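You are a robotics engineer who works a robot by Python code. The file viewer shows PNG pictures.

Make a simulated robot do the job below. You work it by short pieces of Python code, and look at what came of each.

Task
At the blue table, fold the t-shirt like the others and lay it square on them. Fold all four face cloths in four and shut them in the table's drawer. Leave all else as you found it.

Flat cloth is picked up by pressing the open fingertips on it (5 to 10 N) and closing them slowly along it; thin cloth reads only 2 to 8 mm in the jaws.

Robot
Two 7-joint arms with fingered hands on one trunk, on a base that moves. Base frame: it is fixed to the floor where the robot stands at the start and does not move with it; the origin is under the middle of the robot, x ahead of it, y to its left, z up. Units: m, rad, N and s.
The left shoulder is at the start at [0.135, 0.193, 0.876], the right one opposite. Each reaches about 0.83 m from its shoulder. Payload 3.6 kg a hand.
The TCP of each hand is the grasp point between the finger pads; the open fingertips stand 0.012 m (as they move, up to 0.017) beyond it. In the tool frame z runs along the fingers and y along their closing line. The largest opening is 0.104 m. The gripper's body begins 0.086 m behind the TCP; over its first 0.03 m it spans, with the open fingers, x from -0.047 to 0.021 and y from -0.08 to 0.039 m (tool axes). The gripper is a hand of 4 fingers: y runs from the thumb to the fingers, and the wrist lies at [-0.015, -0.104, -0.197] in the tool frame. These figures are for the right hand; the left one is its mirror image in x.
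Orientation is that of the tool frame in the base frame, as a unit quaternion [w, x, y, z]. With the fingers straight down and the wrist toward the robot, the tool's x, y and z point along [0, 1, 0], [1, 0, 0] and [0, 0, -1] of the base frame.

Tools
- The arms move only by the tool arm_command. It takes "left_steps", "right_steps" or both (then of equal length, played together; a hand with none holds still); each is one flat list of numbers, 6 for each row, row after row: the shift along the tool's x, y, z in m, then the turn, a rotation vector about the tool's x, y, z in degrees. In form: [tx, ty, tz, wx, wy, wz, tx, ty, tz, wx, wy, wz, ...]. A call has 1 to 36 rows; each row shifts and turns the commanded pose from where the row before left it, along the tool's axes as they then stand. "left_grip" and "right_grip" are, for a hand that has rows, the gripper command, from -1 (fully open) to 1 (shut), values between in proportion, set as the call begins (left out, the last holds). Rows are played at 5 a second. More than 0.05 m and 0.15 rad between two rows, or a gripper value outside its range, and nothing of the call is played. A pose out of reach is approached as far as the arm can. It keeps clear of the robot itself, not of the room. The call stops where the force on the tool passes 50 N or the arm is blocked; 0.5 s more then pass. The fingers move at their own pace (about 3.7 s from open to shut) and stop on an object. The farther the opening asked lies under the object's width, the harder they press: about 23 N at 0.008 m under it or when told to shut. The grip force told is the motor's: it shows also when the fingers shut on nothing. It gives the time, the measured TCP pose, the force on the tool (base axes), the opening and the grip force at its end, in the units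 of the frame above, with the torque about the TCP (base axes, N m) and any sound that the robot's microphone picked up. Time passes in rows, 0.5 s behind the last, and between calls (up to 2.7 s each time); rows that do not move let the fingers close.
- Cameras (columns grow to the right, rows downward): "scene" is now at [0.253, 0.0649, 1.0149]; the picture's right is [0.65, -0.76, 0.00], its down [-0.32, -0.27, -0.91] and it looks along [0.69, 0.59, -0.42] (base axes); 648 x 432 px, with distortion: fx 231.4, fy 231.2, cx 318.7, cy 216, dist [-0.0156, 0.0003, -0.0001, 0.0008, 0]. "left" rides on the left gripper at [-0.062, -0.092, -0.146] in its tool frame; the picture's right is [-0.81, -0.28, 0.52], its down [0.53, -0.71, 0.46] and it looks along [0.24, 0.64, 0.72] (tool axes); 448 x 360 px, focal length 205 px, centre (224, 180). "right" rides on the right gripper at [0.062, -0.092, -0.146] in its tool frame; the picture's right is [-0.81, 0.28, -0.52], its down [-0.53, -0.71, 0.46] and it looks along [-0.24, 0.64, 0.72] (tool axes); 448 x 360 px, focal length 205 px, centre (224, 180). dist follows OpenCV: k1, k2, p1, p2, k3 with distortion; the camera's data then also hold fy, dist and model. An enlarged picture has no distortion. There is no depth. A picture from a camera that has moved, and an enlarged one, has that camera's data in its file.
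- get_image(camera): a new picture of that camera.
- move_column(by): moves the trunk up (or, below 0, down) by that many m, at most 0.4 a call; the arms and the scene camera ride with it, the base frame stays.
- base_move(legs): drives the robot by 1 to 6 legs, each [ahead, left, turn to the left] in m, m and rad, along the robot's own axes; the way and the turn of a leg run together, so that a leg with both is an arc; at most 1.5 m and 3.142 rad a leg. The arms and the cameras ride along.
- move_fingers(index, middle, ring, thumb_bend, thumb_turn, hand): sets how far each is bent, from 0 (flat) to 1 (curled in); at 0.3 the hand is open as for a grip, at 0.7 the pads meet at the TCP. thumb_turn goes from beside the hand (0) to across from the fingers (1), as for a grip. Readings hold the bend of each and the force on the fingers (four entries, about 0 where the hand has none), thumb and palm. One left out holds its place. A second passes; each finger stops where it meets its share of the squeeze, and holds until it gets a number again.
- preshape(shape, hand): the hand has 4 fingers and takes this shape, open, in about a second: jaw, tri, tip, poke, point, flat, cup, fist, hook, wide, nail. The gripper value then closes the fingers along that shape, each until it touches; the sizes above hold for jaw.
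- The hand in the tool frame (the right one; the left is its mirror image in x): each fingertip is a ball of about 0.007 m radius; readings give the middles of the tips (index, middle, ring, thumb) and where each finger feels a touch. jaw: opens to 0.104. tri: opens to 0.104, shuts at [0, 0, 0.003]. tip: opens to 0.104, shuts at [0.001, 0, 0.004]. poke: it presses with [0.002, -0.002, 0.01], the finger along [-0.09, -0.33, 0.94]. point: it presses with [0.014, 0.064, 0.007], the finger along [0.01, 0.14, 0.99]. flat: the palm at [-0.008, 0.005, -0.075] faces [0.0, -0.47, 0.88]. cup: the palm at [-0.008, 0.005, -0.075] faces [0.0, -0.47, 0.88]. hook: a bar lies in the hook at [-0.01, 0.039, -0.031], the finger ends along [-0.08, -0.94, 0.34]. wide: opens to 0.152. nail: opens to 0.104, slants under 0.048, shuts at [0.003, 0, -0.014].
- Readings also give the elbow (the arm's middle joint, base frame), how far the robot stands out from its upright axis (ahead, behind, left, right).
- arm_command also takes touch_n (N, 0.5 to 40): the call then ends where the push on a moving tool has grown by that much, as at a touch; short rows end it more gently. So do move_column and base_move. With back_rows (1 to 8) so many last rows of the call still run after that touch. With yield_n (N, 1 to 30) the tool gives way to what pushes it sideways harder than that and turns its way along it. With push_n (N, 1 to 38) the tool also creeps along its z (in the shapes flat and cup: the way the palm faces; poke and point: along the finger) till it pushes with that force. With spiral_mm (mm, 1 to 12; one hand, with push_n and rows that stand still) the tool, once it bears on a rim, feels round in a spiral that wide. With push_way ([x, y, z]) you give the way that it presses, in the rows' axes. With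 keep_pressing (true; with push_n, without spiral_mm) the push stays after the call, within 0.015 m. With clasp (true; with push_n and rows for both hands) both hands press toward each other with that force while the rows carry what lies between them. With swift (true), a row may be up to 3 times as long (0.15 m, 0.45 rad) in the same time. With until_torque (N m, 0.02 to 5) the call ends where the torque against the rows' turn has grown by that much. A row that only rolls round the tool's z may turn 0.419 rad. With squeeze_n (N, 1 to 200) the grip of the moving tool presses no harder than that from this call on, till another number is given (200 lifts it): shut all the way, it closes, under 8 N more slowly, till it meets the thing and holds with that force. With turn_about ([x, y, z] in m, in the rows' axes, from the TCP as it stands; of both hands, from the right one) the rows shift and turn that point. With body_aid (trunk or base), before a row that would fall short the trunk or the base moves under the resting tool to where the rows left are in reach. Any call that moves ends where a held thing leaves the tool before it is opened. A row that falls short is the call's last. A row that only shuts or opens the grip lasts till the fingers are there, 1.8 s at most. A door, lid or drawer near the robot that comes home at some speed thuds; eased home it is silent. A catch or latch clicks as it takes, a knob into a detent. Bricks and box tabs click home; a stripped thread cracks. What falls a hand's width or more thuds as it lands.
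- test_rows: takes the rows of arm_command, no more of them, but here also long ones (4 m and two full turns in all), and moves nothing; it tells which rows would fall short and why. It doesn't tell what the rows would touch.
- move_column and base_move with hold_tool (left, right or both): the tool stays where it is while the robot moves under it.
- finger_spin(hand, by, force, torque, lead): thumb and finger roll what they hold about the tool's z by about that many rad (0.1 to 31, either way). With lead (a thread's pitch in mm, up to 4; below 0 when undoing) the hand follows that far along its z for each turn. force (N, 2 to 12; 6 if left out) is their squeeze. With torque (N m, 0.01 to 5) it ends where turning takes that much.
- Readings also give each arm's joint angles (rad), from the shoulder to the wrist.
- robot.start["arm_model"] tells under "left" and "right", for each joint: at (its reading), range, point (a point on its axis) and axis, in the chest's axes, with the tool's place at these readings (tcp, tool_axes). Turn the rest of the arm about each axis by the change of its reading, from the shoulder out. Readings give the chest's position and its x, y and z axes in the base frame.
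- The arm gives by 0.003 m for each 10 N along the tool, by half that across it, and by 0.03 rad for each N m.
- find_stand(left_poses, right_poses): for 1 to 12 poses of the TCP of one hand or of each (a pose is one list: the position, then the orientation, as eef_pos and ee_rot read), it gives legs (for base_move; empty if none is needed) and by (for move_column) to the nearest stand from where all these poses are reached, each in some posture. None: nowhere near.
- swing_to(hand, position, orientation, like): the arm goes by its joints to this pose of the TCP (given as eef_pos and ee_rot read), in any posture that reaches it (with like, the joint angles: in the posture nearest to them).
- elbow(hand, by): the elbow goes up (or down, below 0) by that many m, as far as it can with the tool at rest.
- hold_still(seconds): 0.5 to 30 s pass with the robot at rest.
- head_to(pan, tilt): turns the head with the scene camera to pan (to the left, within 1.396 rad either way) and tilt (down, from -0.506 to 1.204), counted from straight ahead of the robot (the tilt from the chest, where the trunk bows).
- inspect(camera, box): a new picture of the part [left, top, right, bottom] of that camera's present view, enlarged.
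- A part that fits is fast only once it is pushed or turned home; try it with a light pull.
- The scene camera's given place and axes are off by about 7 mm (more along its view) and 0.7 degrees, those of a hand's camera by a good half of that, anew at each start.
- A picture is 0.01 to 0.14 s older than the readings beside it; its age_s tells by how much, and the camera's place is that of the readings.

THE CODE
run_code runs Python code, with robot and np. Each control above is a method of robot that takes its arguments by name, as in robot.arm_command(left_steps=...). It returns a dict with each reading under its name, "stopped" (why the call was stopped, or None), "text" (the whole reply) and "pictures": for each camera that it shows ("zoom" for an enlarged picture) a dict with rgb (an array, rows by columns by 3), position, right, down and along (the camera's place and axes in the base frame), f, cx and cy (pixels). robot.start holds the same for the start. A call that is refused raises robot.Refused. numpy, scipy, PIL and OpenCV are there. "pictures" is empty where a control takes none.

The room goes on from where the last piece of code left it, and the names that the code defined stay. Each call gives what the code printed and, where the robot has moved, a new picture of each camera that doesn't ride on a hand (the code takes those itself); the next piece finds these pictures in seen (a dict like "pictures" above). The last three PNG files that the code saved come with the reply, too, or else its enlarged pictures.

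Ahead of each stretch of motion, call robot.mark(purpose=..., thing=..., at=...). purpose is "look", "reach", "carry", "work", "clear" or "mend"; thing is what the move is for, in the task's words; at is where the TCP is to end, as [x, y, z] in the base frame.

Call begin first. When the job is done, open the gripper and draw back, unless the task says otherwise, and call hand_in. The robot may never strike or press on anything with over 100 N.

Request:
begin()

```text
The code runs in /workdir/runs/start0.
t: 0.0
left_eef_pos: [0.3405, 0.4431, 0.934]
left_ee_rot: [0.0, 0.706, 0.708, 0.0]
left_contact_force: [0.0, 0.0, 0.0]
left_torque: [0.0, 0.0, 0.0]
left_finger_gap: 0.1037
left_gripper_force: 0.1
left_shape: jaw
left_bend: [0.3, 0.3, 0.3, 0.3, 0.97]
left_finger forces: [0.0, 0.0, 0.1, 0.0, 0.0, 0.0]
left_fingertips: [[-0.0057, 0.0576, 0.003], [0.0108, 0.0592, 0.0036], [0.0278, 0.0591, 0.0], [-0.0002, -0.059, 0.0017]]
left_joint angles: [-0.604, 1.358, 2.428, 1.965, 1.827, -1.911, 0.267]
left_elbow: [0.085, 0.502, 0.888]
right_eef_pos: [0.5428, 0.0249, 0.8344]
right_ee_rot: [0.001, 0.707, 0.707, -0.001]
right_contact_force: [0.0, 0.0, 0.0]
right_torque: [0.0, 0.0, 0.0]
right_finger_gap: 0.1037
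right_gripper_force: 0.1
right_shape: jaw
right_bend: [0.3, 0.3, 0.3, 0.3, 0.97]
right_finger forces: [0.1, 0.0, 0.0, 0.1, 0.0, 0.1]
right_fingertips: [[0.0058, 0.0575, 0.0031], [-0.0106, 0.0589, 0.0036], [-0.0283, 0.0588, -0.0013], [-0.0003, -0.0582, 0.0018]]
right_joint angles: [2.644, 0.349, -1.379, 1.902, -1.859, 1.738, -1.646]
right_elbow: [0.423, -0.272, 0.971]
trunk travel left (down, up): [-0.114, 0.422]
robot x, y, heading: [0.0017, 0.0016, 0.003]
stands out: [0.62, 0.3, 0.57, 0.33]
chest position: [0.1211, 0.0, 0.8898]
chest axes: [[0.7147, 0.0, -0.6994], [0.0, 1.0, 0.0], [0.6994, 0.0, 0.7147]]
head pan, tilt: [0.709, 0.431]
at 0 s; pictures: scene
```

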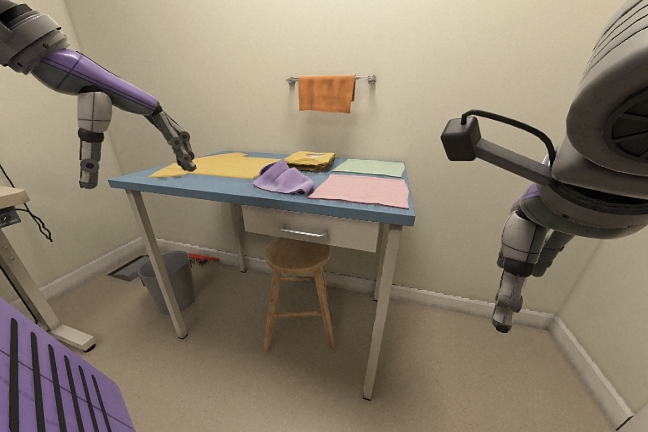

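```python
print(robot.start.keys())
for k,v in robot.start.items():
    if k not in ('pictures','text'): print(k, v)
p=robot.start['pictures']['scene']
print({k:v for k,v in p.items() if k!='rgb'})
r=robot.inspect(camera='scene',box=[100,120,430,340])
r=robot.inspect(camera='scene',box=[230,135,420,235])
r=robot.inspect(camera='scene',box=[130,130,320,230])
```

```text
dict_keys(['stopped', 'text', 't', 'left_eef_pos', 'left_ee_rot', 'left_contact_force', 'left_torque', 'left_finger_gap', 'left_gripper_force', 'left_shape', 'left_bend', 'left_finger forces', 'left_fingertips', 'left_joint angles', 'left_elbow', 'right_eef_pos', 'right_ee_rot', 'right_contact_force', 'right_torque', 'right_finger_gap', 'right_gripper_force', 'right_shape', 'right_bend', 'right_finger forces', 'right_fingertips', 'right_joint angles', 'right_elbow', 'trunk travel left (down, up)', 'robot x, y, heading', 'stands out', 'chest position', 'chest axes', 'head pan, tilt', 'pictures', 'arm_model'])
stopped None
t 0.0
left_eef_pos [0.3405, 0.4431, 0.934]
left_ee_rot [0.0, 0.706, 0.708, 0.0]
left_contact_force [0.0, 0.0, 0.0]
left_torque [0.0, 0.0, 0.0]
left_finger_gap 0.1037
left_gripper_force 0.1
left_shape jaw
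left_bend [0.3, 0.3, 0.3, 0.3, 0.97]
left_finger forces [0.0, 0.0, 0.1, 0.0, 0.0, 0.0]
left_fingertips [[-0.0057, 0.0576, 0.003], [0.0108, 0.0592, 0.0036], [0.0278, 0.0591, 0.0], [-0.0002, -0.059, 0.0017]]
left_joint angles [-0.604, 1.358, 2.428, 1.965, 1.827, -1.911, 0.267]
left_elbow [0.085, 0.502, 0.888]
right_eef_pos [0.5428, 0.0249, 0.8344]
right_ee_rot [0.001, 0.707, 0.707, -0.001]
right_contact_force [0.0, 0.0, 0.0]
right_torque [0.0, 0.0, 0.0]
right_finger_gap 0.1037
right_gripper_force 0.1
right_shape jaw
right_bend [0.3, 0.3, 0.3, 0.3, 0.97]
right_finger forces [0.1, 0.0, 0.0, 0.1, 0.0, 0.1]
right_fingertips [[0.0058, 0.0575, 0.0031], [-0.0106, 0.0589, 0.0036], [-0.0283, 0.0588, -0.0013], [-0.0003, -0.0582, 0.0018]]
right_joint angles [2.644, 0.349, -1.379, 1.902, -1.859, 1.738, -1.646]
right_elbow [0.423, -0.272, 0.971]
trunk travel left (down, up) [-0.114, 0.422]
robot x, y, heading [0.0017, 0.0016, 0.003]
stands out [0.62, 0.3, 0.57, 0.33]
chest position [0.1211, 0.0, 0.8898]
chest axes [[0.7147, 0.0, -0.6994], [0.0, 1.0, 0.0], [0.6994, 0.0, 0.7147]]
head pan, tilt [0.709, 0.431]
arm_model {'left': {'at': [-0.60353, 1.35787, 2.42758, 1.96507, 1.82666, -1.91096, 0.26704], 'range': [[-1.15192, 2.96706], [-0.40143, 2.56563], [-2.56563, 2.56563], [0.03491, 2.51327], [-2.86234, 2.86234], [-2.00713, 2.00713], [-3.00197, 3.00197]], 'point': [[0.02, 0.1246, 0.0], [0.02, 0.1926, 0.0], [0.0088, 0.2841, -0.0163], [-0.025, 0.5016, -0.0264], [-0.0489, 0.5066, 0.0671], [-0.0867, 0.4581, 0.253], [-0.0323, 0.4581, 0.2448]], 'axis': [[0.0, -1.0, 0.0], [0.8233, 0.0, -0.5676], [0.1199, -0.9774, 0.174], [0.9584, 0.1597, 0.2365], [0.193, 0.2477, -0.9494], [-0.0391, -0.9649, -0.2597], [-0.9886, -0.0004, 0.1503]], 'slides': [False, False, False, False, False, False, False], 'tcp':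 [0.1259, 0.4432, 0.185], 'tool_axes': [[-0.0006, 1.0, -0.0011], [0.715, 0.0012, 0.6991], [0.6991, -0.0004, -0.715]]}, 'right': {'at': [2.64505, 0.34907, -1.37829, 1.90206, -1.85878, 1.73835, -1.64567], 'range': [[-1.15192, 2.96706], [-0.40143, 2.56563], [-2.56563, 2.56563], [0.03491, 2.51327], [-2.86234, 2.86234], [-2.00713, 2.00713], [-3.00197, 3.00197]], 'point': [[0.02, -0.1246, 0.0], [0.02, -0.1926, 0.0], [0.0619, -0.2246, 0.0773], [0.1594, -0.2724, 0.269], [0.1576, -0.1825, 0.3044], [0.1275, 0.0101, 0.3233], [0.1819, 0.0101, 0.3151]], 'axis': [[0.0, -1.0, 0.0], [0.8792, 0.0, -0.4764], [0.4477, -0.342, 0.8262], [-0.8942, -0.1798, 0.4101], [-0.1534, 0.9834, 0.0966], [-0.1493, 0.0736, -0.986], [0.9887, -0.0006, -0.1498]], 'slides': [False, False, False, False, False, False, False], 'tcp': [0.3401, 0.0249, 0.2554], 'tool_axes': [[0.0004, 1.0, -0.0013], [0.7146, 0.0006, 0.6995], [0.6995, -0.0012, -0.7146]]}}
{'position': array([0.253 , 0.0649, 1.0149]), 'right': array([ 0.651 , -0.7591,  0.    ]), 'down': array([-0.317 , -0.2719, -0.9086]), 'along': array([ 0.6897,  0.5915, -0.4177]), 'f': 231.4, 'cx': 318.7, 'cy': 216.0, 'fy': 231.2, 'dist': array([-0.0156,  0.0003, -0.0001,  0.0008,  0.    ]), 'model': 'radial', 'age_s': 0.031}
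at 0 s; pictures: 002_zoom.png, 003_zoom.png, 004_zoom.png
```

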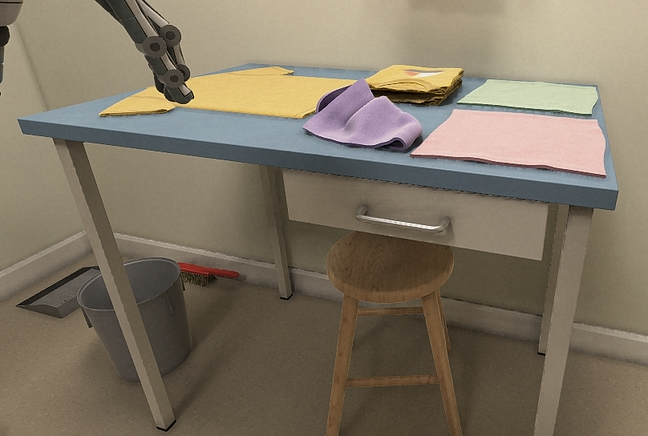

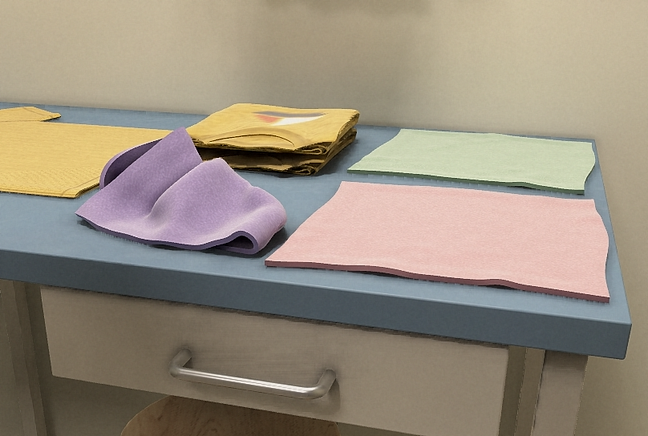

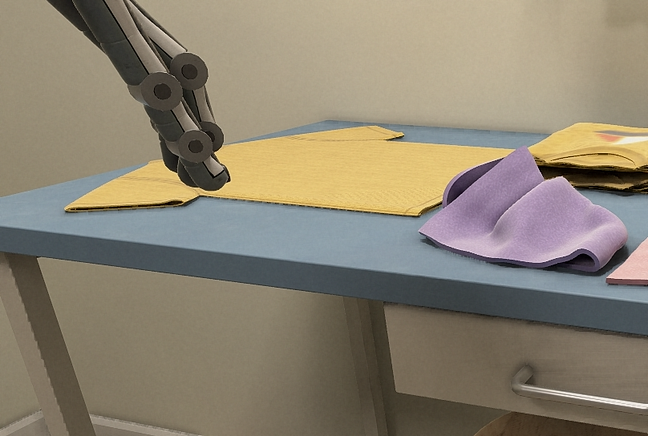

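```python
from PIL import Image
import cv2
def save(pic,name):
    Image.fromarray(np.asarray(pic['rgb']).astype(np.uint8)).save(name)
P0=robot.start['pictures']['scene']
z1=robot.inspect(camera='scene',box=[275,55,395,135])['pictures']['zoom']
z2=robot.inspect(camera='scene',box=[265,135,355,195])['pictures']['zoom']
print({k:v for k,v in z1.items() if k!='rgb'})
l=robot.get_image(camera='left')['pictures']['left']
rr=robot.get_image(camera='right')['pictures']['right']
save(z1,'a.png');save(z2,'b.png')
Image.fromarray(np.hstack([l['rgb'],rr['rgb']]).astype(np.uint8)).save('c.png')
```

```text
{'position': array([0.253 , 0.0649, 1.0149]), 'right': array([ 0.651 , -0.7591,  0.    ]), 'down': array([-0.317 , -0.2719, -0.9086]), 'along': array([ 0.6897,  0.5915, -0.4177]), 'f': 1239.4, 'cx': 236.5, 'cy': 870.9, 'age_s': 0.031}
at 0 s; pictures: a.png, b.png, c.png
```

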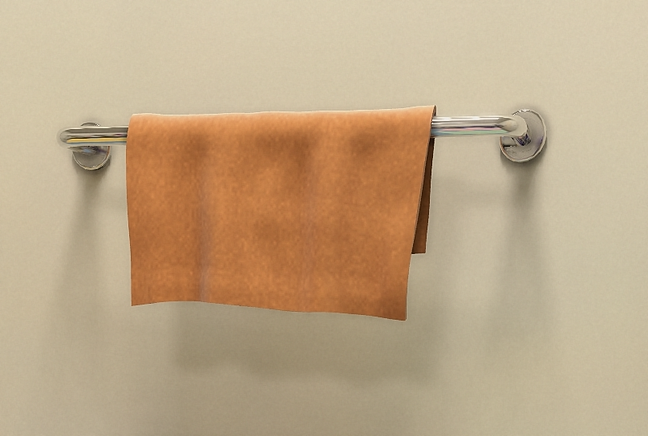

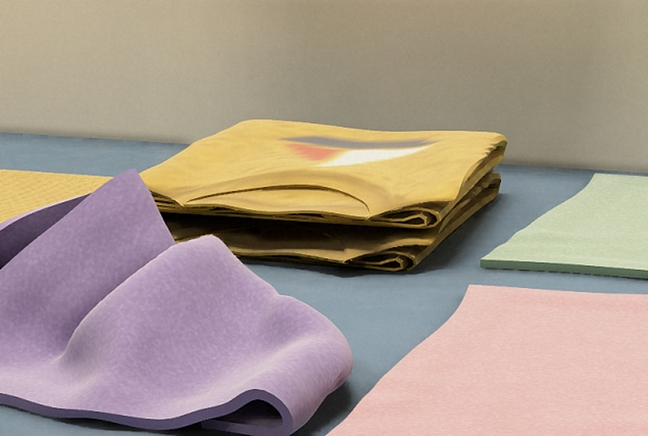

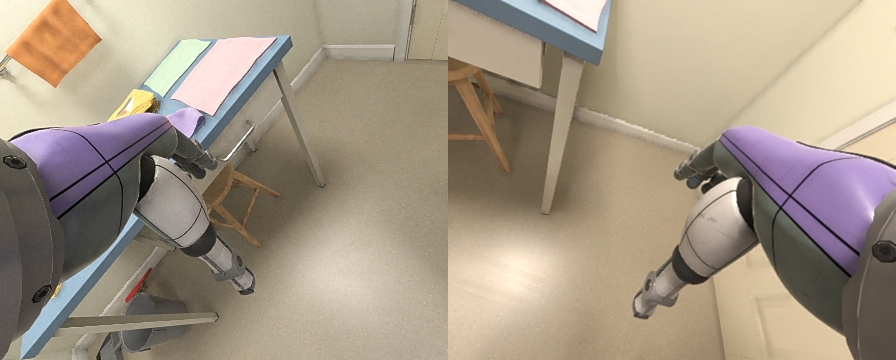

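```python
def ray(p,u,v):
    f=p['f']; fy=p.get('fy',f)
    if 'dist' in p and p.get('dist') is not None:
        K=np.array([[f,0,p['cx']],[0,fy,p['cy']],[0,0,1.]])
        x,y=cv2.undistortPoints(np.array([[[u,v]]],float),K,np.array(p['dist'],float))[0,0]
    else:
        x=(u-p['cx'])/f; y=(v-p['cy'])/fy
    d=np.array(p['right'])*x+np.array(p['down'])*y+np.array(p['along'])
    return np.array(p['position'],float), d/np.linalg.norm(d)
def onz(p,u,v,z):
    o,d=ray(p,u,v); return o+d*(z-o[2])/d[2]
def tri(*obs):
    A=np.zeros((3,3));b=np.zeros(3);rs=[]
    for p,u,v in obs:
        o,d=ray(p,u,v);M=np.eye(3)-np.outer(d,d);A+=M;b+=M@o;rs.append((o,M))
    x=np.linalg.solve(A,b)
    return x,[round(float(np.linalg.norm(M@(x-o))),4) for o,M in rs]
def proj(p,X):
    X=np.atleast_2d(np.array(X,float))-np.array(p['position'])
    c=np.stack([X@np.array(p['right']),X@np.array(p['down']),X@np.array(p['along'])],1)
    f=p['f']; fy=p.get('fy',f)
    K=np.array([[f,0,p['cx']],[0,fy,p['cy']],[0,0,1.]])
    d=np.array(p['dist'],float) if p.get('dist') is not None else np.zeros(5)
    return cv2.projectPoints(c.reshape(-1,1,3),np.zeros(3),np.zeros(3),K,d)[0].reshape(-1,2)
np.set_printoptions(precision=4,suppress=True)
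L0,R0=l,rr
zl=robot.inspect(camera='left',box=[130,20,330,200])['pictures']['zoom']
zl2=robot.inspect(camera='left',box=[0,0,130,105])['pictures']['zoom']
zs=robot.inspect(camera='scene',box=[295,140,430,230])['pictures']['zoom']
save(zl,'a.png');save(zl2,'b.png');save(zs,'c.png')
print(tri((P0,415,216),(L0,291,36),(R0,604-448,50)))
for nm,uv in dict(legFR=(367,400),legFL=(183,338),legBL=(244,272),legBR=(376,301),stool1=(266,350),stool2=(333,348)).items():
    print(nm,onz(P0,*uv,0))
print(zl['rgb'].shape,zl2['rgb'].shape)
```

```text
(array([0.7392, 0.197 , 0.8084]), [0.0078, 0.0063, 0.0057])
legFR [0.7582 0.2532 0.    ]
legFL [0.404  1.0735 0.    ]
legBL [0.8916 1.291  0.    ]
legBR [1.2432 0.4733 0.    ]
stool1 [0.6334 0.715  0.    ]
stool2 [0.8452 0.4847 0.    ]
(360, 448, 3) (360, 448, 3)
at 0 s; pictures: a.png, b.png, c.png
```

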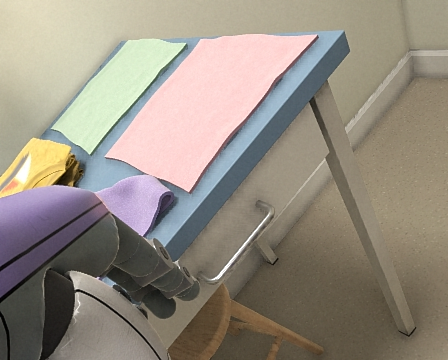

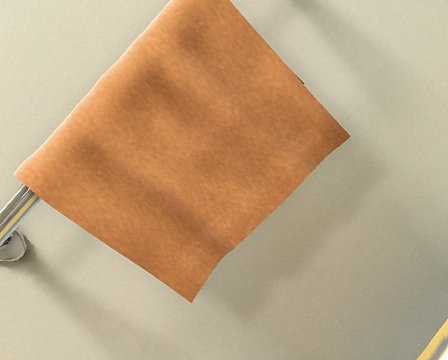

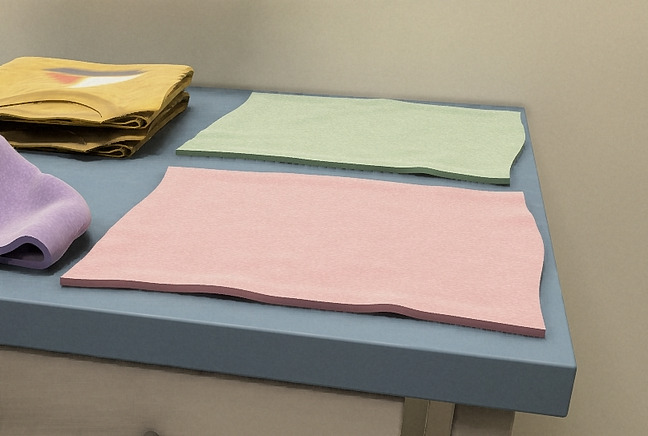

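```python
c=dict(tFR=((zs,577,367),(zl,344,30)),pinkFR=((zs,545,330),(zl,318,35)),pinkFL=((zs,60,280),(zl,190,191)),pinkBL=((zs,168,167),(zl,105,156)),pinkBR=((zs,523,192),(zl,200,39)),
 greenFL=((zs,176,151),(zl,89,153)),greenFR=((zs,510,178),(zl,187,42)),greenBR=((zs,520,111),(zl,127,41)),greenBL=((zs,253,93),(zl,51,127)),
 orBL=((z1,132,305),(zl2,193,302)),orBR=((z1,406,320),(zl2,350,136)),orTL=((z1,131,115),(zl2,14,173)))
X={}
for k,v in c.items():
    X[k],e=tri(*v); print(k,X[k],e)
for z in (0.76,0.78,0.8):
    print(z,[onz(P0,*uv,z) for uv in [(415,216),(108,181),(405,161),(222,151)]])
```

```text
tFR [0.7347 0.2    0.8135] [0.007, 0.007]
pinkFR [0.7524 0.2224 0.8194] [0.0068, 0.0068]
pinkFL [0.6483 0.4362 0.8227] [0.0073, 0.0073]
pinkBL [0.8585 0.5305 0.8258] [0.0076, 0.0076]
pinkBR [0.9678 0.3205 0.8236] [0.0082, 0.0082]
greenFL [0.9022 0.5567 0.8262] [0.0088, 0.0088]
greenFR [0.9884 0.3382 0.8258] [0.0082, 0.0082]
greenBR [1.2139 0.423  0.8244] [0.0083, 0.0083]
greenBL [1.1119 0.6307 0.8296] [0.0091, 0.0091]
orBL [0.9894 0.7997 1.0169] [0.0049, 0.0049]
orBR [1.0906 0.6177 1.0082] [0.0061, 0.0061]
orTL [0.9933 0.7993 1.1413] [0.0045, 0.0045]
0.76 [array([0.8395, 0.2327, 0.76  ]), array([0.3778, 1.2888, 0.76  ]), array([1.5317, 0.5374, 0.76  ]), array([1.0533, 1.6268, 0.76  ])]
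0.78 [array([0.7935, 0.2196, 0.78  ]), array([0.368 , 1.1927, 0.78  ]), array([1.4314, 0.5003, 0.78  ]), array([0.9905, 1.5042, 0.78  ])]
0.8 [array([0.7474, 0.2064, 0.8   ]), array([0.3582, 1.0967, 0.8   ]), array([1.331 , 0.4632, 0.8   ]), array([0.9277, 1.3817, 0.8   ])]
at 0 s; pictures: none, as the robot has not moved
```

```python
robot.mark(purpose='look',thing='the room round the blue table',at=[0.3405,0.4431,0.934])
ims=[]
S={}
for nm,(pan,tilt) in dict(a=(1.39,0.5),b=(-0.9,0.5)).items():
    r=robot.head_to(pan=pan,tilt=tilt)
    p=r['pictures'].get('scene') or robot.get_image(camera='scene')['pictures']['scene']
    S[nm]=p; save(p,nm+'.png')
print(r['text'])
```

```text
t: 4.0
left_eef_pos: [0.3405, 0.4431, 0.934]
left_ee_rot: [0.0, 0.706, 0.708, 0.0]
left_contact_force: [0.0, 0.0, -0.1]
left_torque: [0.0, 0.0, 0.01]
left_finger_gap: 0.1037
left_gripper_force: 0.1
left_shape: jaw
left_bend: [0.3, 0.3, 0.3, 0.3, 0.97]
left_finger forces: [0.1, 0.0, 0.0, 0.0, 0.0, 0.1]
left_fingertips: [[-0.0057, 0.0576, 0.003], [0.0108, 0.0592, 0.0036], [0.0278, 0.0591, 0.0], [-0.0002, -0.059, 0.0017]]
left_joint angles: [-0.604, 1.358, 2.428, 1.965, 1.827, -1.911, 0.267]
left_elbow: [0.085, 0.502, 0.888]
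right_eef_pos: [0.5428, 0.0249, 0.8344]
right_ee_rot: [0.001, 0.707, 0.707, -0.001]
right_contact_force: [-0.1, -0.1, 0.0]
right_torque: [0.01, -0.01, 0.01]
right_finger_gap: 0.1037
right_gripper_force: 0.0
right_shape: jaw
right_bend: [0.3, 0.3, 0.3, 0.3, 0.97]
right_finger forces: [0.0, 0.0, 0.0, 0.0, 0.0, 0.1]
right_fingertips: [[0.0058, 0.0575, 0.0031], [-0.0106, 0.0589, 0.0036], [-0.0283, 0.0588, -0.0013], [-0.0003, -0.0582, 0.0018]]
right_joint angles: [2.644, 0.349, -1.379, 1.902, -1.859, 1.738, -1.646]
right_elbow: [0.423, -0.272, 0.971]
trunk travel left (down, up): [-0.114, 0.422]
robot x, y, heading: [0.0017, 0.0016, 0.003]
stands out: [0.62, 0.3, 0.57, 0.33]
chest position: [0.1211, 0.0, 0.8898]
chest axes: [[0.7147, 0.0, -0.6994], [0.0, 1.0, 0.0], [0.6994, 0.0, 0.7147]]
head pan, tilt: [-0.901, 0.501]
at 4 s; pictures: scene, a.png, b.png
```

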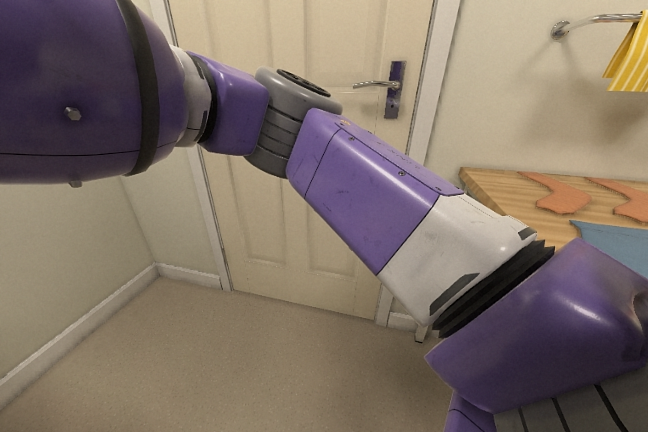

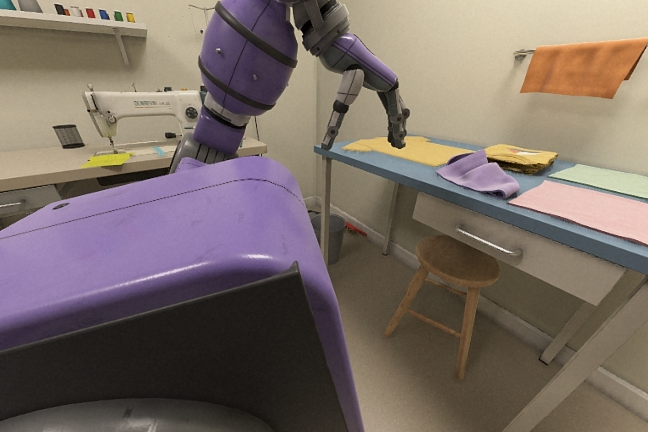

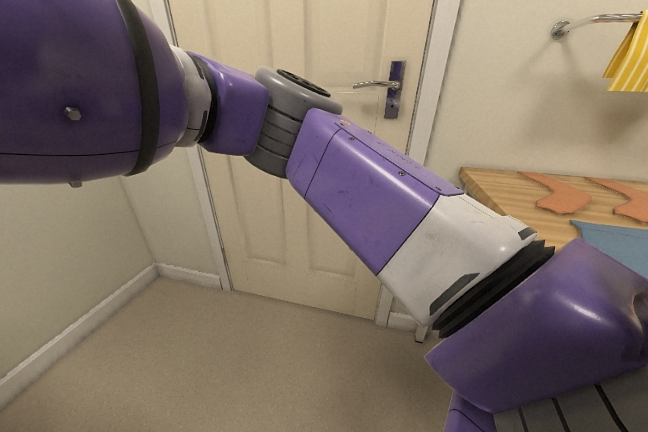

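```python
robot.mark(purpose='reach',thing='the blue table',at=[0.45,0.45,1.2])
r=robot.move_column(by=0.33)
print(r['text'])
p=robot.get_image(camera='scene')['pictures']['scene']; save(p,'a.png'); S['c']=p
r=robot.head_to(pan=0.8,tilt=0.6)
print(r['head pan, tilt'])
```

```text
t: 9.3
left_eef_pos: [0.3407, 0.443, 1.2632]
left_ee_rot: [0.0, 0.707, 0.707, 0.0]
left_contact_force: [0.0, 0.3, 0.1]
left_torque: [-0.04, 0.01, -0.01]
left_finger_gap: 0.1037
left_gripper_force: 0.1
left_shape: jaw
left_bend: [0.3, 0.3, 0.3, 0.3, 0.97]
left_finger forces: [0.0, 0.1, 0.1, 0.0, 0.0, 0.0]
left_fingertips: [[-0.0057, 0.0576, 0.003], [0.0108, 0.0592, 0.0036], [0.0278, 0.0591, 0.0], [-0.0002, -0.059, 0.0017]]
left_joint angles: [-0.134, 1.539, 1.513, 1.866, 1.655, -1.871, 0.278]
left_elbow: [0.072, 0.505, 1.227]
right_eef_pos: [0.5434, 0.0248, 1.163]
right_ee_rot: [-0.001, 0.707, 0.707, -0.002]
right_contact_force: [-0.1, -0.1, 0.0]
right_torque: [0.03, -0.01, 0.0]
right_finger_gap: 0.1037
right_gripper_force: 0.0
right_shape: jaw
right_bend: [0.3, 0.3, 0.3, 0.3, 0.97]
right_finger forces: [0.1, 0.0, 0.0, 0.1, 0.0, 0.0]
right_fingertips: [[0.0058, 0.0575, 0.0031], [-0.0106, 0.0589, 0.0036], [-0.0283, 0.0588, -0.0013], [-0.0003, -0.0582, 0.0018]]
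right_joint angles: [2.288, 0.309, -1.468, 1.625, -1.902, 1.583, -1.845]
right_elbow: [0.352, -0.26, 1.303]
trunk travel left (down, up): [-0.444, 0.092]
robot x, y, heading: [0.0017, 0.0016, 0.003]
stands out: [0.62, 0.26, 0.57, 0.32]
chest position: [0.0419, 0.0, 1.2193]
chest axes: [[0.9118, 0.0, -0.4105], [0.0, 1.0, 0.0], [0.4105, 0.0, 0.9118]]
head pan, tilt: [-0.901, 0.501]
[0.799, 0.602]
at 11 s; pictures: scene, a.png
```

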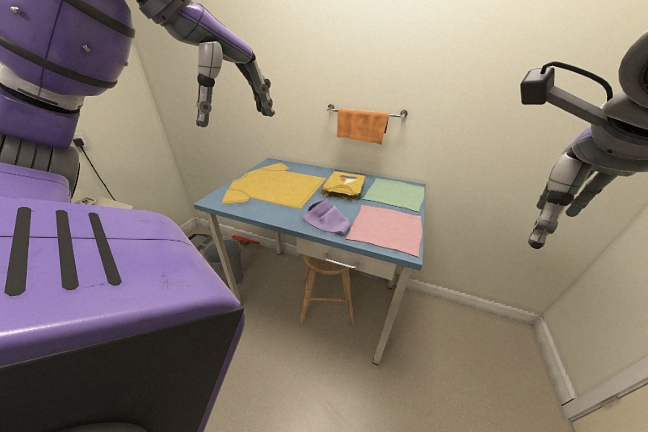

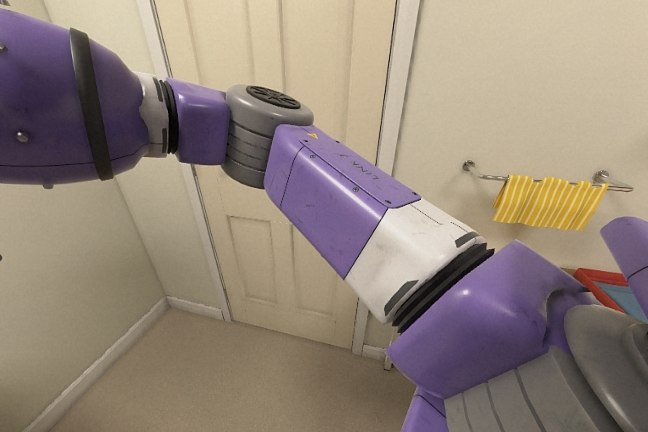

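```python
P1=robot.get_image(camera='scene')['pictures']['scene']
print({k:v for k,v in P1.items() if k!='rgb'})
za=robot.inspect(camera='scene',box=[185,135,335,235])['pictures']['zoom']
zb=robot.inspect(camera='scene',box=[285,165,450,275])['pictures']['zoom']
zc=robot.inspect(camera='scene',box=[315,90,420,160])['pictures']['zoom']
```

```text
{'position': array([0.1461, 0.0682, 1.3445]), 'right': array([ 0.7171, -0.6969,  0.    ]), 'down': array([-0.3946, -0.406 , -0.8243]), 'along': array([ 0.5745,  0.5911, -0.5662]), 'f': 231.4, 'cx': 318.7, 'cy': 216.0, 'fy': 231.2, 'dist': array([-0.0156,  0.0003, -0.0001,  0.0008,  0.    ]), 'model': 'radial', 'age_s': 0.029}
at 11 s; pictures: 022_zoom.png, 023_zoom.png, 024_zoom.png
```

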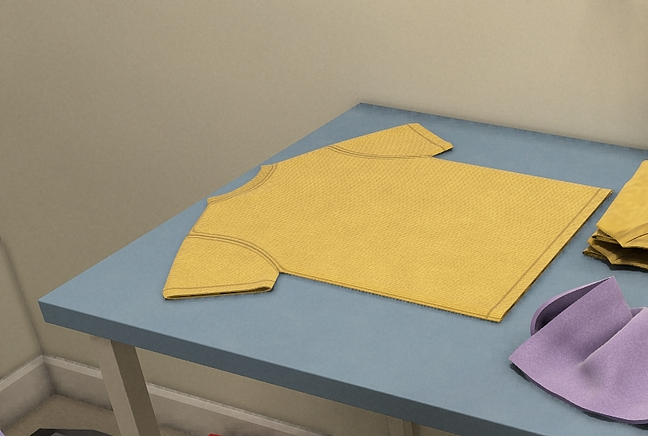

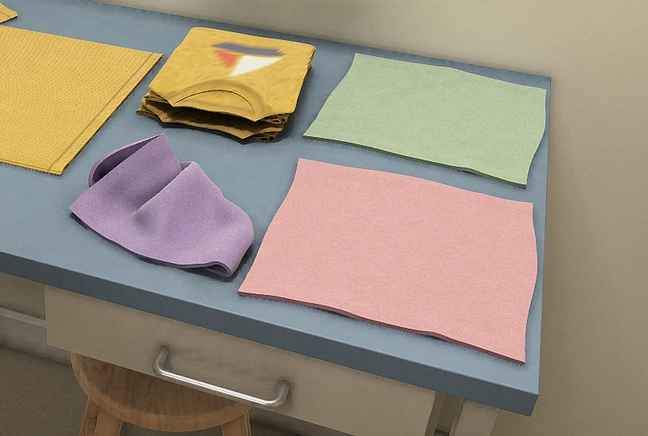

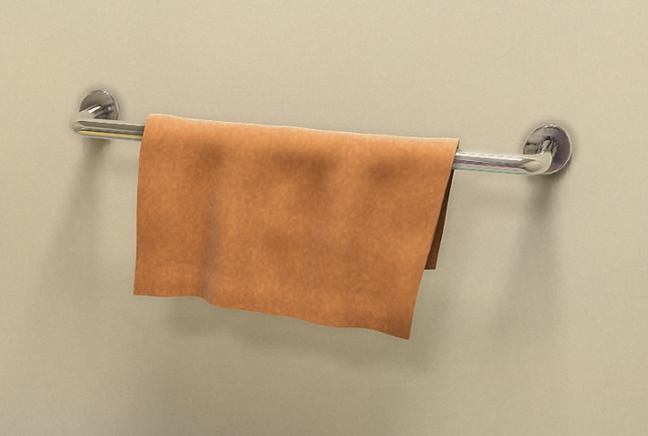

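```python
c=dict(tFR=((zs,577,367),(zb,538,389)),pinkFR=((zs,545,330),(zb,526,361)),pinkFL=((zs,60,280),(zb,238,291)),pinkBL=((zs,168,167),(zb,299,158)),pinkBR=((zs,523,192),(zb,533,203)),
 greenFL=((zs,176,151),(zb,303,134)),greenFR=((zs,510,178),(zb,526,184)),greenBR=((zs,520,111),(zb,545,89)),greenBL=((zs,253,93),(zb,355,53)),tBR=((zs,524,108),(zb,551,77)),
 tFL=((P0,108.5,181),(za,38,299)),
 orBL=((z1,132,305),(zc,134,294)),orBR=((z1,406,320),(zc,409,339)),orTL=((z1,131,115),(zc,149,115)),orTR=((z1,435,106),(zc,459,140)),orBack=((z1,426,253),(zc,436,269)),
 mountL=((z1,90,146),(zc,98,108)),mountR=((z1,523,135),(zc,546,149)))
for k,v in c.items():
    X[k],e=tri(*v); print(k,X[k],e)
for z in (0.79,0.80,0.81):
    print(z,[onz(p,u,v,z)[:2] for p,u,v in [(zb,538,389),(za,38,299),(zb,551,77),(za,361,102)]])
```

```text
tFR [0.7528 0.2101 0.7973] [0.003, 0.003]
pinkFR [0.7659 0.2305 0.8063] [0.0018, 0.0018]
pinkFL [0.6644 0.4587 0.8052] [0.0019, 0.0019]
pinkBL [0.8896 0.5601 0.8071] [0.0017, 0.0017]
pinkBR [0.9906 0.333  0.8084] [0.0021, 0.0021]
greenFL [0.9401 0.5918 0.8047] [0.002, 0.002]
greenFR [1.0202 0.3548 0.8083] [0.0024, 0.0024]
greenBR [1.2489 0.4409 0.8083] [0.0027, 0.0027]
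greenBL [1.1686 0.6745 0.8067] [0.0026, 0.0026]
tBR [1.3038 0.4573 0.8003] [0.0019, 0.0019]
tFL [0.3608 1.1076 0.7975] [0.0002, 0.0002]
orBL [1.0446 0.8588 1.0117] [0.0016, 0.0016]
orBR [1.1345 0.6505 1.0013] [0.0019, 0.0019]
orTL [1.0512 0.8585 1.1464] [0.0006, 0.0006]
orTR [1.1482 0.6434 1.1442] [0.0014, 0.0014]
orBack [1.1629 0.6536 1.0485] [0.0016, 0.0016]
mountL [1.0974 0.9553 1.1351] [0.001, 0.001]
mountR [1.2324 0.6172 1.1307] [0.0021, 0.0021]
0.79 [array([0.7596, 0.2148]), array([0.3639, 1.1219]), array([1.3246, 0.4663]), array([0.9459, 1.3769])]
0.8 [array([0.7486, 0.2122]), array([0.36  , 1.1029]), array([1.3034, 0.4591]), array([0.9315, 1.3533])]
0.81 [array([0.7375, 0.2095]), array([0.3561, 1.0839]), array([1.2821, 0.4519]), array([0.917 , 1.3297])]
at 11 s; pictures: none, as the robot has not moved
```

```python
TH=0.4116; TO=np.array([0.749,0.212,0.]); ZT=0.80
def Rz(t): return np.array([[np.cos(t),-np.sin(t),0],[np.sin(t),np.cos(t),0],[0,0,1]])
def T2B(p): return TO+np.array(p,float)@Rz(TH).T
def B2T(p): return (np.array(p,float)-TO)@Rz(TH)
def ortho(pics,z=None,a=(-0.05,0.66),b=(-0.05,1.02),s=900,grid=0.1,name=None):
    # top view: up = +a (away from robot), left = +b
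    z=ZT+0.004 if z is None else z
    if isinstance(pics,dict): pics=[pics]
    W=int((b[1]-b[0])*s);H=int((a[1]-a[0])*s)
    bb,aa=np.meshgrid(b[1]-(np.arange(W)+.5)/s,a[1]-(np.arange(H)+.5)/s)
    pts=T2B(np.stack([aa.ravel(),bb.ravel(),np.full(aa.size,z)],1))
    out=np.zeros((H,W,3),np.uint8)
    for p in pics:
        Xc=pts-np.array(p['position'])
        cx=Xc@np.array(p['right']);cy=Xc@np.array(p['down']);cz=Xc@np.array(p['along'])
        x=cx/cz;y=cy/cz
        if p.get('dist') is not None:
            k1,k2,p1,p2,k3=p['dist'];r2=x*x+y*y;rad=1+k1*r2+k2*r2*r2+k3*r2**3
            x,y=x*rad+2*p1*x*y+p2*(r2+2*x*x),y*rad+p1*(r2+2*y*y)+2*p2*x*y
        u=(p['f']*x+p['cx']).reshape(H,W).astype(np.float32);v=(p.get('fy',p['f'])*y+p['cy']).reshape(H,W).astype(np.float32)
        im=np.asarray(p['rgb']).astype(np.uint8)
        m=(u>=1)&(v>=1)&(u<im.shape[1]-2)&(v<im.shape[0]-2)&(cz.reshape(H,W)>0.01)
        o=cv2.remap(im,u,v,cv2.INTER_CUBIC)
        out[m]=o[m]
    if grid:
        ov=out.copy()
        for g in np.arange(np.ceil(a[0]/grid)*grid,a[1],grid):
            yy=int(round((a[1]-g)*s));cv2.line(ov,(0,yy),(W,yy),(0,0,0),1)
        for g in np.arange(np.ceil(b[0]/grid)*grid,b[1],grid):
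            xx=int(round((b[1]-g)*s));cv2.line(ov,(xx,0),(xx,H),(0,0,0),1)
        out=cv2.addWeighted(ov,0.3,out,0.7,0)
        for g in np.arange(np.ceil(a[0]/grid)*grid,a[1],grid):
            yy=int(round((a[1]-g)*s));cv2.putText(out,'%.2f'%g,(2,yy-2),0,0.4,(255,255,255),1)
        for g in np.arange(np.ceil(b[0]/grid)*grid,b[1],grid):
            xx=int(round((b[1]-g)*s));cv2.putText(out,'%.2f'%g,(xx+2,H-4),0,0.4,(255,255,255),1)
    if name: Image.fromarray(out).save(name)
    return out
ortho([P1,za,zb],name='a.png')
for k in X: print(k,B2T(X[k]))
print('robot',B2T([0,0,0]))
```

```text
tFR [ 0.0027 -0.0033  0.7973]
pinkFR [0.0229 0.0102 0.8063]
pinkFL [0.0212 0.2599 0.8052]
pinkBL [0.2681 0.2628 0.8071]
pinkBR [0.2698 0.0143 0.8084]
greenFL [0.3271 0.2717 0.8047]
greenFR [0.3057 0.0223 0.8083]
greenBR [0.5498 0.0098 0.8083]
greenBL [0.5696 0.256  0.8067]
orBL [0.5297 0.4745 1.0117]
orBR [0.5287 0.2477 1.0013]
orTL [0.5356 0.4716 1.1464]
tBR [0.6066 0.0028 0.8003]
tFL [0.0025 0.9761 0.7975]
orTR [0.5385 0.2357 1.1442]
orBack [0.556  0.2392 1.0485]
mountL [0.6167 0.5418 1.1351]
mountR [0.6052 0.178  1.1307]
robot [-0.7713  0.1054  0.    ]
at 11 s; pictures: a.png
```

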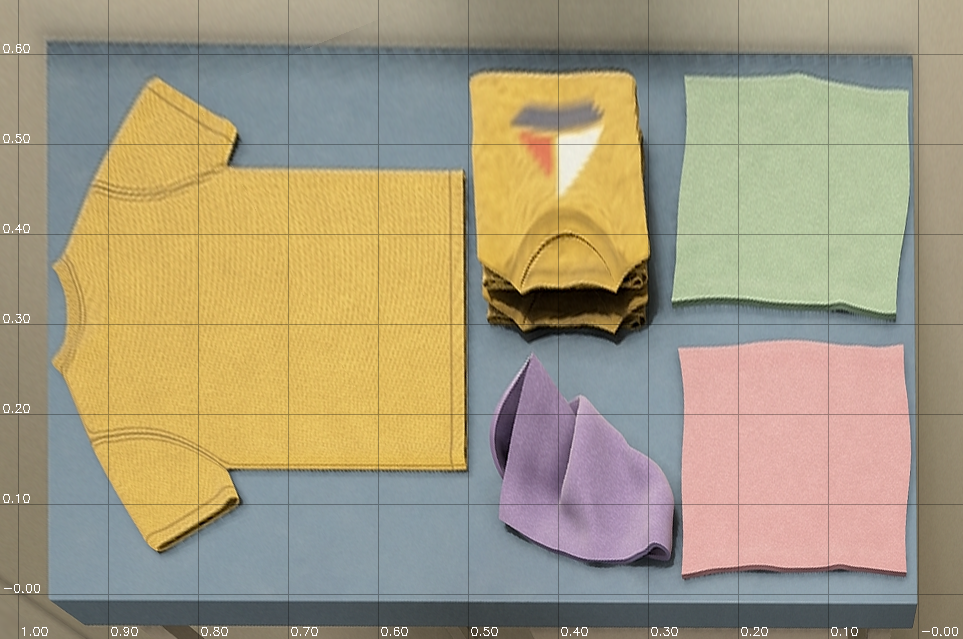

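```python
from scipy.spatial.transform import Rotation as Rot
for nm,(p,u,v,z) in dict(sewfoot=(P0,88,350,0),legFL=(P0,183,338,0),legFR=(P0,367,400,0),bucket=(P0,172,312,0),stoolA=(P0,266,350,0),stoolB=(P0,333,348,0),
   sewcorner=(S['a'],267,146,0.78),sewedge=(S['a'],0,180,0.78),wallL=(P0,50,300,0),wallL2=(P0,140,252,0),wallB=(P0,550,331,0)).items():
    print(nm,B2T(onz(p,u,v,z)))
print(B2T(tri((P0,28,190),(S['a'],267,146))[0]),tri((P0,28,190),(S['a'],267,146))[1])
def quat(R):
    q=Rot.from_matrix(R).as_quat(); return [float(q[3]),float(q[0]),float(q[1]),float(q[2])]
def mat(q): return Rot.from_quat([q[1],q[2],q[3],q[0]]).as_matrix()
RD=np.array([[0,1,0],[1,0,0],[0,0,-1.]])
def pose(pt,yaw=0): return [float(x) for x in T2B(pt)]+quat(Rz(TH+yaw)@RD)
for lp,rp in [([pose([0.52,0.83,0.812]),pose([0.1,0.83,0.812])],[pose([0.45,0.53,0.812]),pose([0.15,0.53,0.812])]),
              ([pose([0.45,0.83,0.812])],[pose([0.45,0.53,0.812])])]:
    r=robot.find_stand(left_poses=lp,right_poses=rp); print(r['text']); print({k:v for k,v in r.items() if k not in('text','pictures')})
robot.inspect(camera='scene',box=[305,160,380,210])
```

```text
sewfoot [-0.1606  1.305   0.    ]
legFL [0.0285 0.9276 0.    ]
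legFR [0.0249 0.0341 0.    ]
bucket [0.1389 1.1151 0.    ]
stoolA [0.0953 0.5072 0.    ]
stoolB [0.1973 0.2114 0.    ]
sewcorner [-0.1395  1.1607  0.78  ]
sewedge [-0.9919  1.1887  0.78  ]
wallL [-0.0167  1.8895  0.    ]
wallL2 [0.5307 1.8625 0.    ]
wallB [ 0.6011 -0.8243  0.    ]
[-0.0371  1.4155  0.7303] [0.006, 0.006]
legs: [[0.375, 0.525, 0.0], [0.0, 0.0, 0.262]]
by: -0.3
{'stopped': None, 'legs': [[0.375, 0.525, 0.0], [0.0, 0.0, 0.262]], 'by': -0.3}
legs: [[0.3, 0.75, 0.0], [0.0, 0.0, 0.262]]
by: -0.2
{'stopped': None, 'legs': [[0.3, 0.75, 0.0], [0.0, 0.0, 0.262]], 'by': -0.2}
at 11 s; pictures: scene, 027_zoom.png
```

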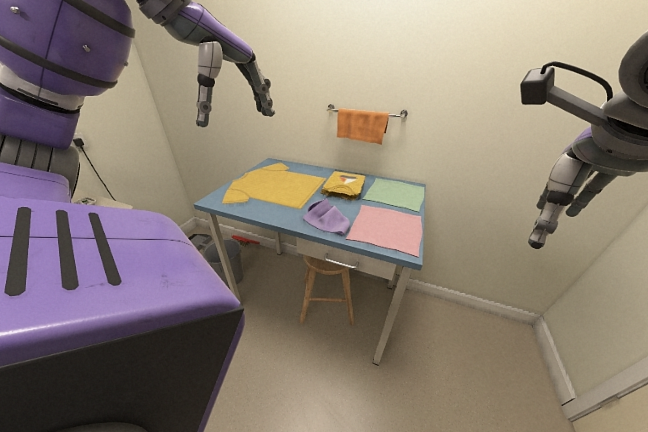

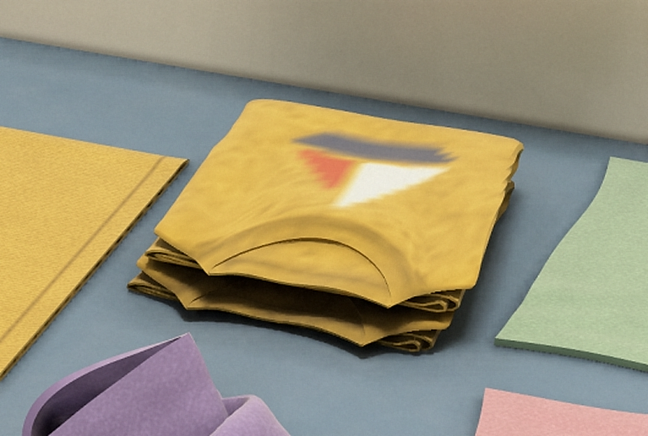

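```python
robot.mark(purpose='look',thing='the floor in front of the blue table',at=[0.34,0.443,1.263])
r=robot.head_to(pan=0.0,tilt=1.2)
p=robot.get_image(camera='scene')['pictures']['scene']; S['d']=p
print({k:v for k,v in p.items() if k!='rgb'})
```

```text
{'position': array([ 0.1386, -0.    ,  1.297 ]), 'right': array([-0.0005, -1.    ,  0.    ]), 'down': array([-0.9324,  0.0005, -0.3613]), 'along': array([ 0.3613, -0.0002, -0.9324]), 'f': 231.4, 'cx': 318.7, 'cy': 216.0, 'fy': 231.2, 'dist': array([-0.0156,  0.0003, -0.0001,  0.0008,  0.    ]), 'model': 'radial', 'age_s': 0.024}
at 13 s; pictures: scene
```

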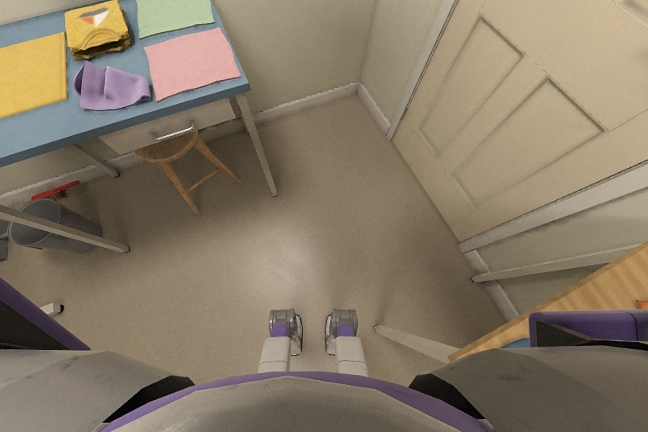

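```python
for z in (0,0.2,0.4,0.6): print(z,onz(p,283,309,z),onz(p,345,309,z),onz(p,262,345,z))
for nm,uv in dict(sewfoot=(62,308),legFL=(127,250),legFR=(275,195),stoolA=(198,215),stoolB=(240,183),woodleg=(376,328)).items(): print(nm,B2T(onz(p,*uv,0)),onz(p,*uv,0))
robot.inspect(camera='scene',box=[230,280,400,395])
AM=robot.start['arm_model']
def fk(side,q):
    m=AM[side];R=np.eye(3);t=np.zeros(3);pts=[];axs=[]
    for i in range(7):
        ax=np.array(m['axis'][i]);ax=ax/np.linalg.norm(ax);pt=np.array(m['point'][i])
        pts.append(R@pt+t);axs.append(R@ax)
        Ri=Rot.from_rotvec(ax*(q[i]-m['at'][i])).as_matrix()
        t=R@(pt-Ri@pt)+t;R=R@Ri
    return R@np.array(m['tcp'])+t,R@np.array(m['tool_axes']).T,np.array(pts),np.array(axs)
st=r
for s in ('left','right'):
    C=np.array(st['chest axes']).T;c0=np.array(st['chest position'])
    pp,RR,pts,_=fk(s,st[s+'_joint angles']);print(C@pp+c0,st[s+'_eef_pos'],C@pts[3]+c0,st[s+'_elbow']);print(C@RR)
```

```text
0 [0.1207 0.1864 0.    ] [ 0.1208 -0.1369  0.    ] [-0.0467  0.2822  0.    ]
0.2 [0.1234 0.1576 0.2   ] [ 0.1235 -0.1158  0.2   ] [-0.0181  0.2386  0.2   ]
0.4 [0.1262 0.1289 0.4   ] [ 0.1263 -0.0947  0.4   ] [0.0105 0.1951 0.4   ]
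0.6 [0.129  0.1002 0.6   ] [ 0.129  -0.0736  0.6   ] [0.039  0.1516 0.6   ]
sewfoot [-0.1177  1.3114  0.    ] [0.1165 1.3668 0.    ]
legFL [0.0659 0.9444 0.    ] [0.4316 1.1039 0.    ]
legFR [0.0542 0.0421 0.    ] [0.7819 0.2723 0.    ]
stoolA [0.1149 0.5156 0.    ] [0.648  0.7305 0.    ]
stoolB [0.2245 0.2184 0.    ] [0.8674 0.502  0.    ]
woodleg [-0.8598 -0.1732  0.    ] [ 0.0303 -0.2907  0.    ]
[0.3403 0.4428 1.2636] [0.3405, 0.443, 1.2639] [0.072  0.5053 1.2271] [0.072, 0.505, 1.227]
[[ 0.0012  1.     -0.    ]
 [ 1.     -0.0012 -0.0002]
 [-0.0002 -0.     -1.    ]]
[0.5433 0.0251 1.1651] [0.5432, 0.0248, 1.1645] [ 0.3517 -0.2598  1.3039] [0.352, -0.26, 1.304]
[[-0.0002  1.      0.0002]
 [ 1.      0.0002  0.0007]
 [ 0.0007  0.0002 -1.    ]]
at 13 s; pictures: 032_zoom.png
```

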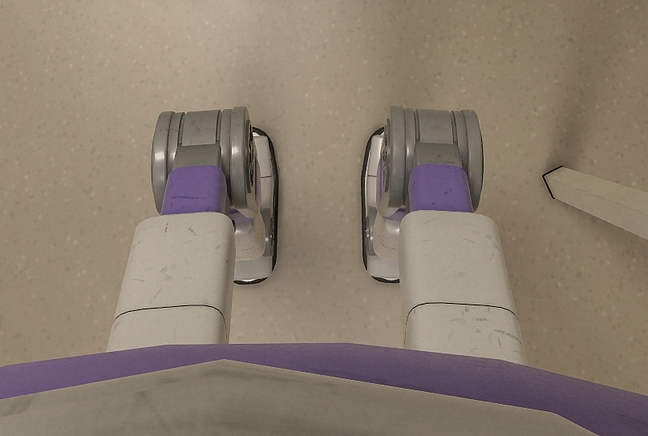

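```python
from scipy.optimize import least_squares
def chest_model(z):
    t=(z-0.8898)/(1.2193-0.8898);x=0.1211+t*(0.0419-0.1211);pit=np.radians(44.38+t*(24.24-44.38))
    return np.array([x,0,z]),Rot.from_rotvec([0,pit,0]).as_matrix()
def ik(side,pc,Rc,q0,w=0.02):
    rg=np.array(AM[side]['range']);lo=rg[:,0]+0.03;hi=rg[:,1]-0.03
    q0=np.clip(q0,lo+1e-3,hi-1e-3);q=q0.copy()
    for it in range(60):
        p,R,pts,axs=fk(side,q)
        e=np.r_[pc-p,0.2*Rot.from_matrix(Rc@R.T).as_rotvec()]
        if np.linalg.norm(e)<3e-4: break
        J=np.vstack([np.cross(axs,p-pts).T,0.2*axs.T])
        free=np.ones(7,bool)
        for _ in range(3):
            Jf=J*free;dq=Jf.T@np.linalg.solve(Jf@Jf.T+1e-4*np.eye(6),e)
            bad=((q<=lo+1e-6)&(dq<0))|((q>=hi-1e-6)&(dq>0))
            if not bad.any():break
            free&=~bad
        q=np.clip(q+dq*min(1,0.3/max(1e-9,np.abs(dq).max())),lo,hi)
    p,R,pts,axs=fk(side,q)
    return q,np.linalg.norm(np.r_[pc-p,0.2*Rot.from_matrix(Rc@R.T).as_rotvec()]),pts
def RT(yaw=0,pitch=0,roll=0):
    # tool orientation in table frame. yaw about vertical (deg); pitch>0: fingers point toward tool +y (wrist lowers behind); roll about tool y
    return Rz(np.radians(yaw))@RD@Rot.from_rotvec([-np.radians(pitch),0,0]).as_matrix()@Rot.from_rotvec([0,np.radians(roll),0]).as_matrix()
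def reach(side,pT,R_T,base,cz,q0,hd=0):
    c0,C=chest_model(cz);Hh=Rz(hd)
    pc=C.T@(Hh.T@(np.array(pT)-np.array([base[0],base[1],0]))-c0);Rc=C.T@Hh.T@R_T
    q,e,pts=ik(side,pc,Rc,np.array(q0))
    return q,e,Hh@(C@pts[3]+c0)+np.array([base[0],base[1],0])
print(RT(0,30)[:,2])
qL=st['left_joint angles'];qR=st['right_joint angles']
for base,cz in [((-0.27,0.68),1.12),((-0.2,0.68),1.12),((-0.2,0.68),1.2),((-0.2,0.68),1.05)]:
    print(base,cz)
    for s,q0,pts in [('left',qL,[(0.545,0.82),(0.3,0.82),(0.07,0.82)]),('right',qR,[(0.46,0.53),(0.3,0.53),(0.15,0.53)])]:
        for pt in pts:
            q,e,el=reach(s,[*pt,0.812],RT(0),base,cz,q0);print('  ',s,pt,round(e,3),q.round(2),el.round(2))
```

```text
[ 0.5    0.    -0.866]
(-0.27, 0.68) 1.12
   left (0.545, 0.82) 0.097 [-1.12  2.54  1.34  1.18  0.99 -0.55  0.99] [0.08 1.03 1.08]
   left (0.3, 0.82) 0.0 [-0.87  2.43  1.02  1.9   0.82 -0.96  1.54] [0.06 1.06 1.14]
   left (0.07, 0.82) 0.052 [-0.72  2.47  0.75  2.48  0.73 -1.22  2.03] [0.06 1.05 1.17]
   right (0.46, 0.53) 0.0 [ 1.93  0.44 -1.6   1.02 -2.09  0.89 -2.36] [0.1  0.38 1.06]
   right (0.3, 0.53) 0.0 [ 1.94  0.83 -1.69  1.9  -2.39  1.14 -1.84] [0.04 0.28 1.07]
   right (0.15, 0.53) 0.0 [ 1.91  1.02 -1.81  2.47 -2.61  1.39 -1.54] [-0.    0.24  1.07]
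(-0.2, 0.68) 1.12
   left (0.545, 0.82) 0.048 [-1.12  2.54  1.35  1.28  0.99 -0.71  1.01] [0.15 1.03 1.08]
   left (0.3, 0.82) 0.0 [-0.86  2.33  0.98  2.18  0.69 -1.1   1.7 ] [0.11 1.08 1.14]
   left (0.07, 0.82) 0.096 [-1.12  2.54  1.13  2.48  0.86 -1.67  1.98] [0.15 1.03 1.08]
   right (0.46, 0.53) 0.0 [ 1.94  0.64 -1.64  1.47 -2.25  1.   -2.08] [0.15 0.32 1.06]
   right (0.3, 0.53) 0.0 [ 1.93  0.94 -1.74  2.18 -2.48  1.25 -1.69] [0.09 0.25 1.07]
   right (0.15, 0.53) 0.047 [ 1.88  0.98 -1.79  2.48 -2.48  1.46 -1.54] [0.07 0.24 1.06]
(-0.2, 0.68) 1.2
   left (0.545, 0.82) 0.095 [-1.12  2.54  1.    1.3   0.85 -0.43  1.35] [0.14 1.03 1.18]
   left (0.3, 0.82) 0.0 [-1.1   2.44  0.9   1.98  0.51 -0.98  1.82] [0.12 1.06 1.18]
   left (0.07, 0.82) 0.042 [-1.12  2.54  0.48  2.48  0.11 -1.35  2.37] [0.13 1.04 1.17]
   right (0.46, 0.53) 0.0 [ 1.75  0.53 -1.73  1.23 -2.29  0.81 -2.07] [0.14 0.36 1.11]
   right (0.3, 0.53) 0.0 [ 1.73  0.84 -1.84  1.98 -2.65  1.09 -1.61] [0.08 0.27 1.12]
   right (0.15, 0.53) 0.013 [ 2.13  0.66 -2.54  2.44 -2.83  1.3  -0.93] [0.12 0.31 1.2 ]
(-0.2, 0.68) 1.05
   left (0.545, 0.82) 0.058 [-0.96  2.54  1.47  1.23  1.1  -0.97  0.9 ] [0.17 1.03 1.04]
   left (0.3, 0.82) 0.0 [-0.64  2.26  1.09  2.3   0.89 -1.2   1.59] [0.11 1.1  1.09]
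   left (0.07, 0.82) 0.118 [-1.02  2.54  1.57  2.48  1.33 -1.9   1.86] [0.17 1.03 1.02]
   right (0.46, 0.53) 0.0 [ 2.1   0.71 -1.56  1.61 -2.17  1.16 -2.11] [0.15 0.31 1.02]
   right (0.3, 0.53) 0.0 [ 2.11  0.98 -1.61  2.3  -2.29  1.38 -1.75] [0.1  0.24 1.02]
   right (0.15, 0.53) 0.07 [ 2.03  0.96 -1.47  2.48 -2.03  1.65 -1.66] [0.1  0.25 1.01]
at 13 s; pictures: none, as the robot has not moved
```

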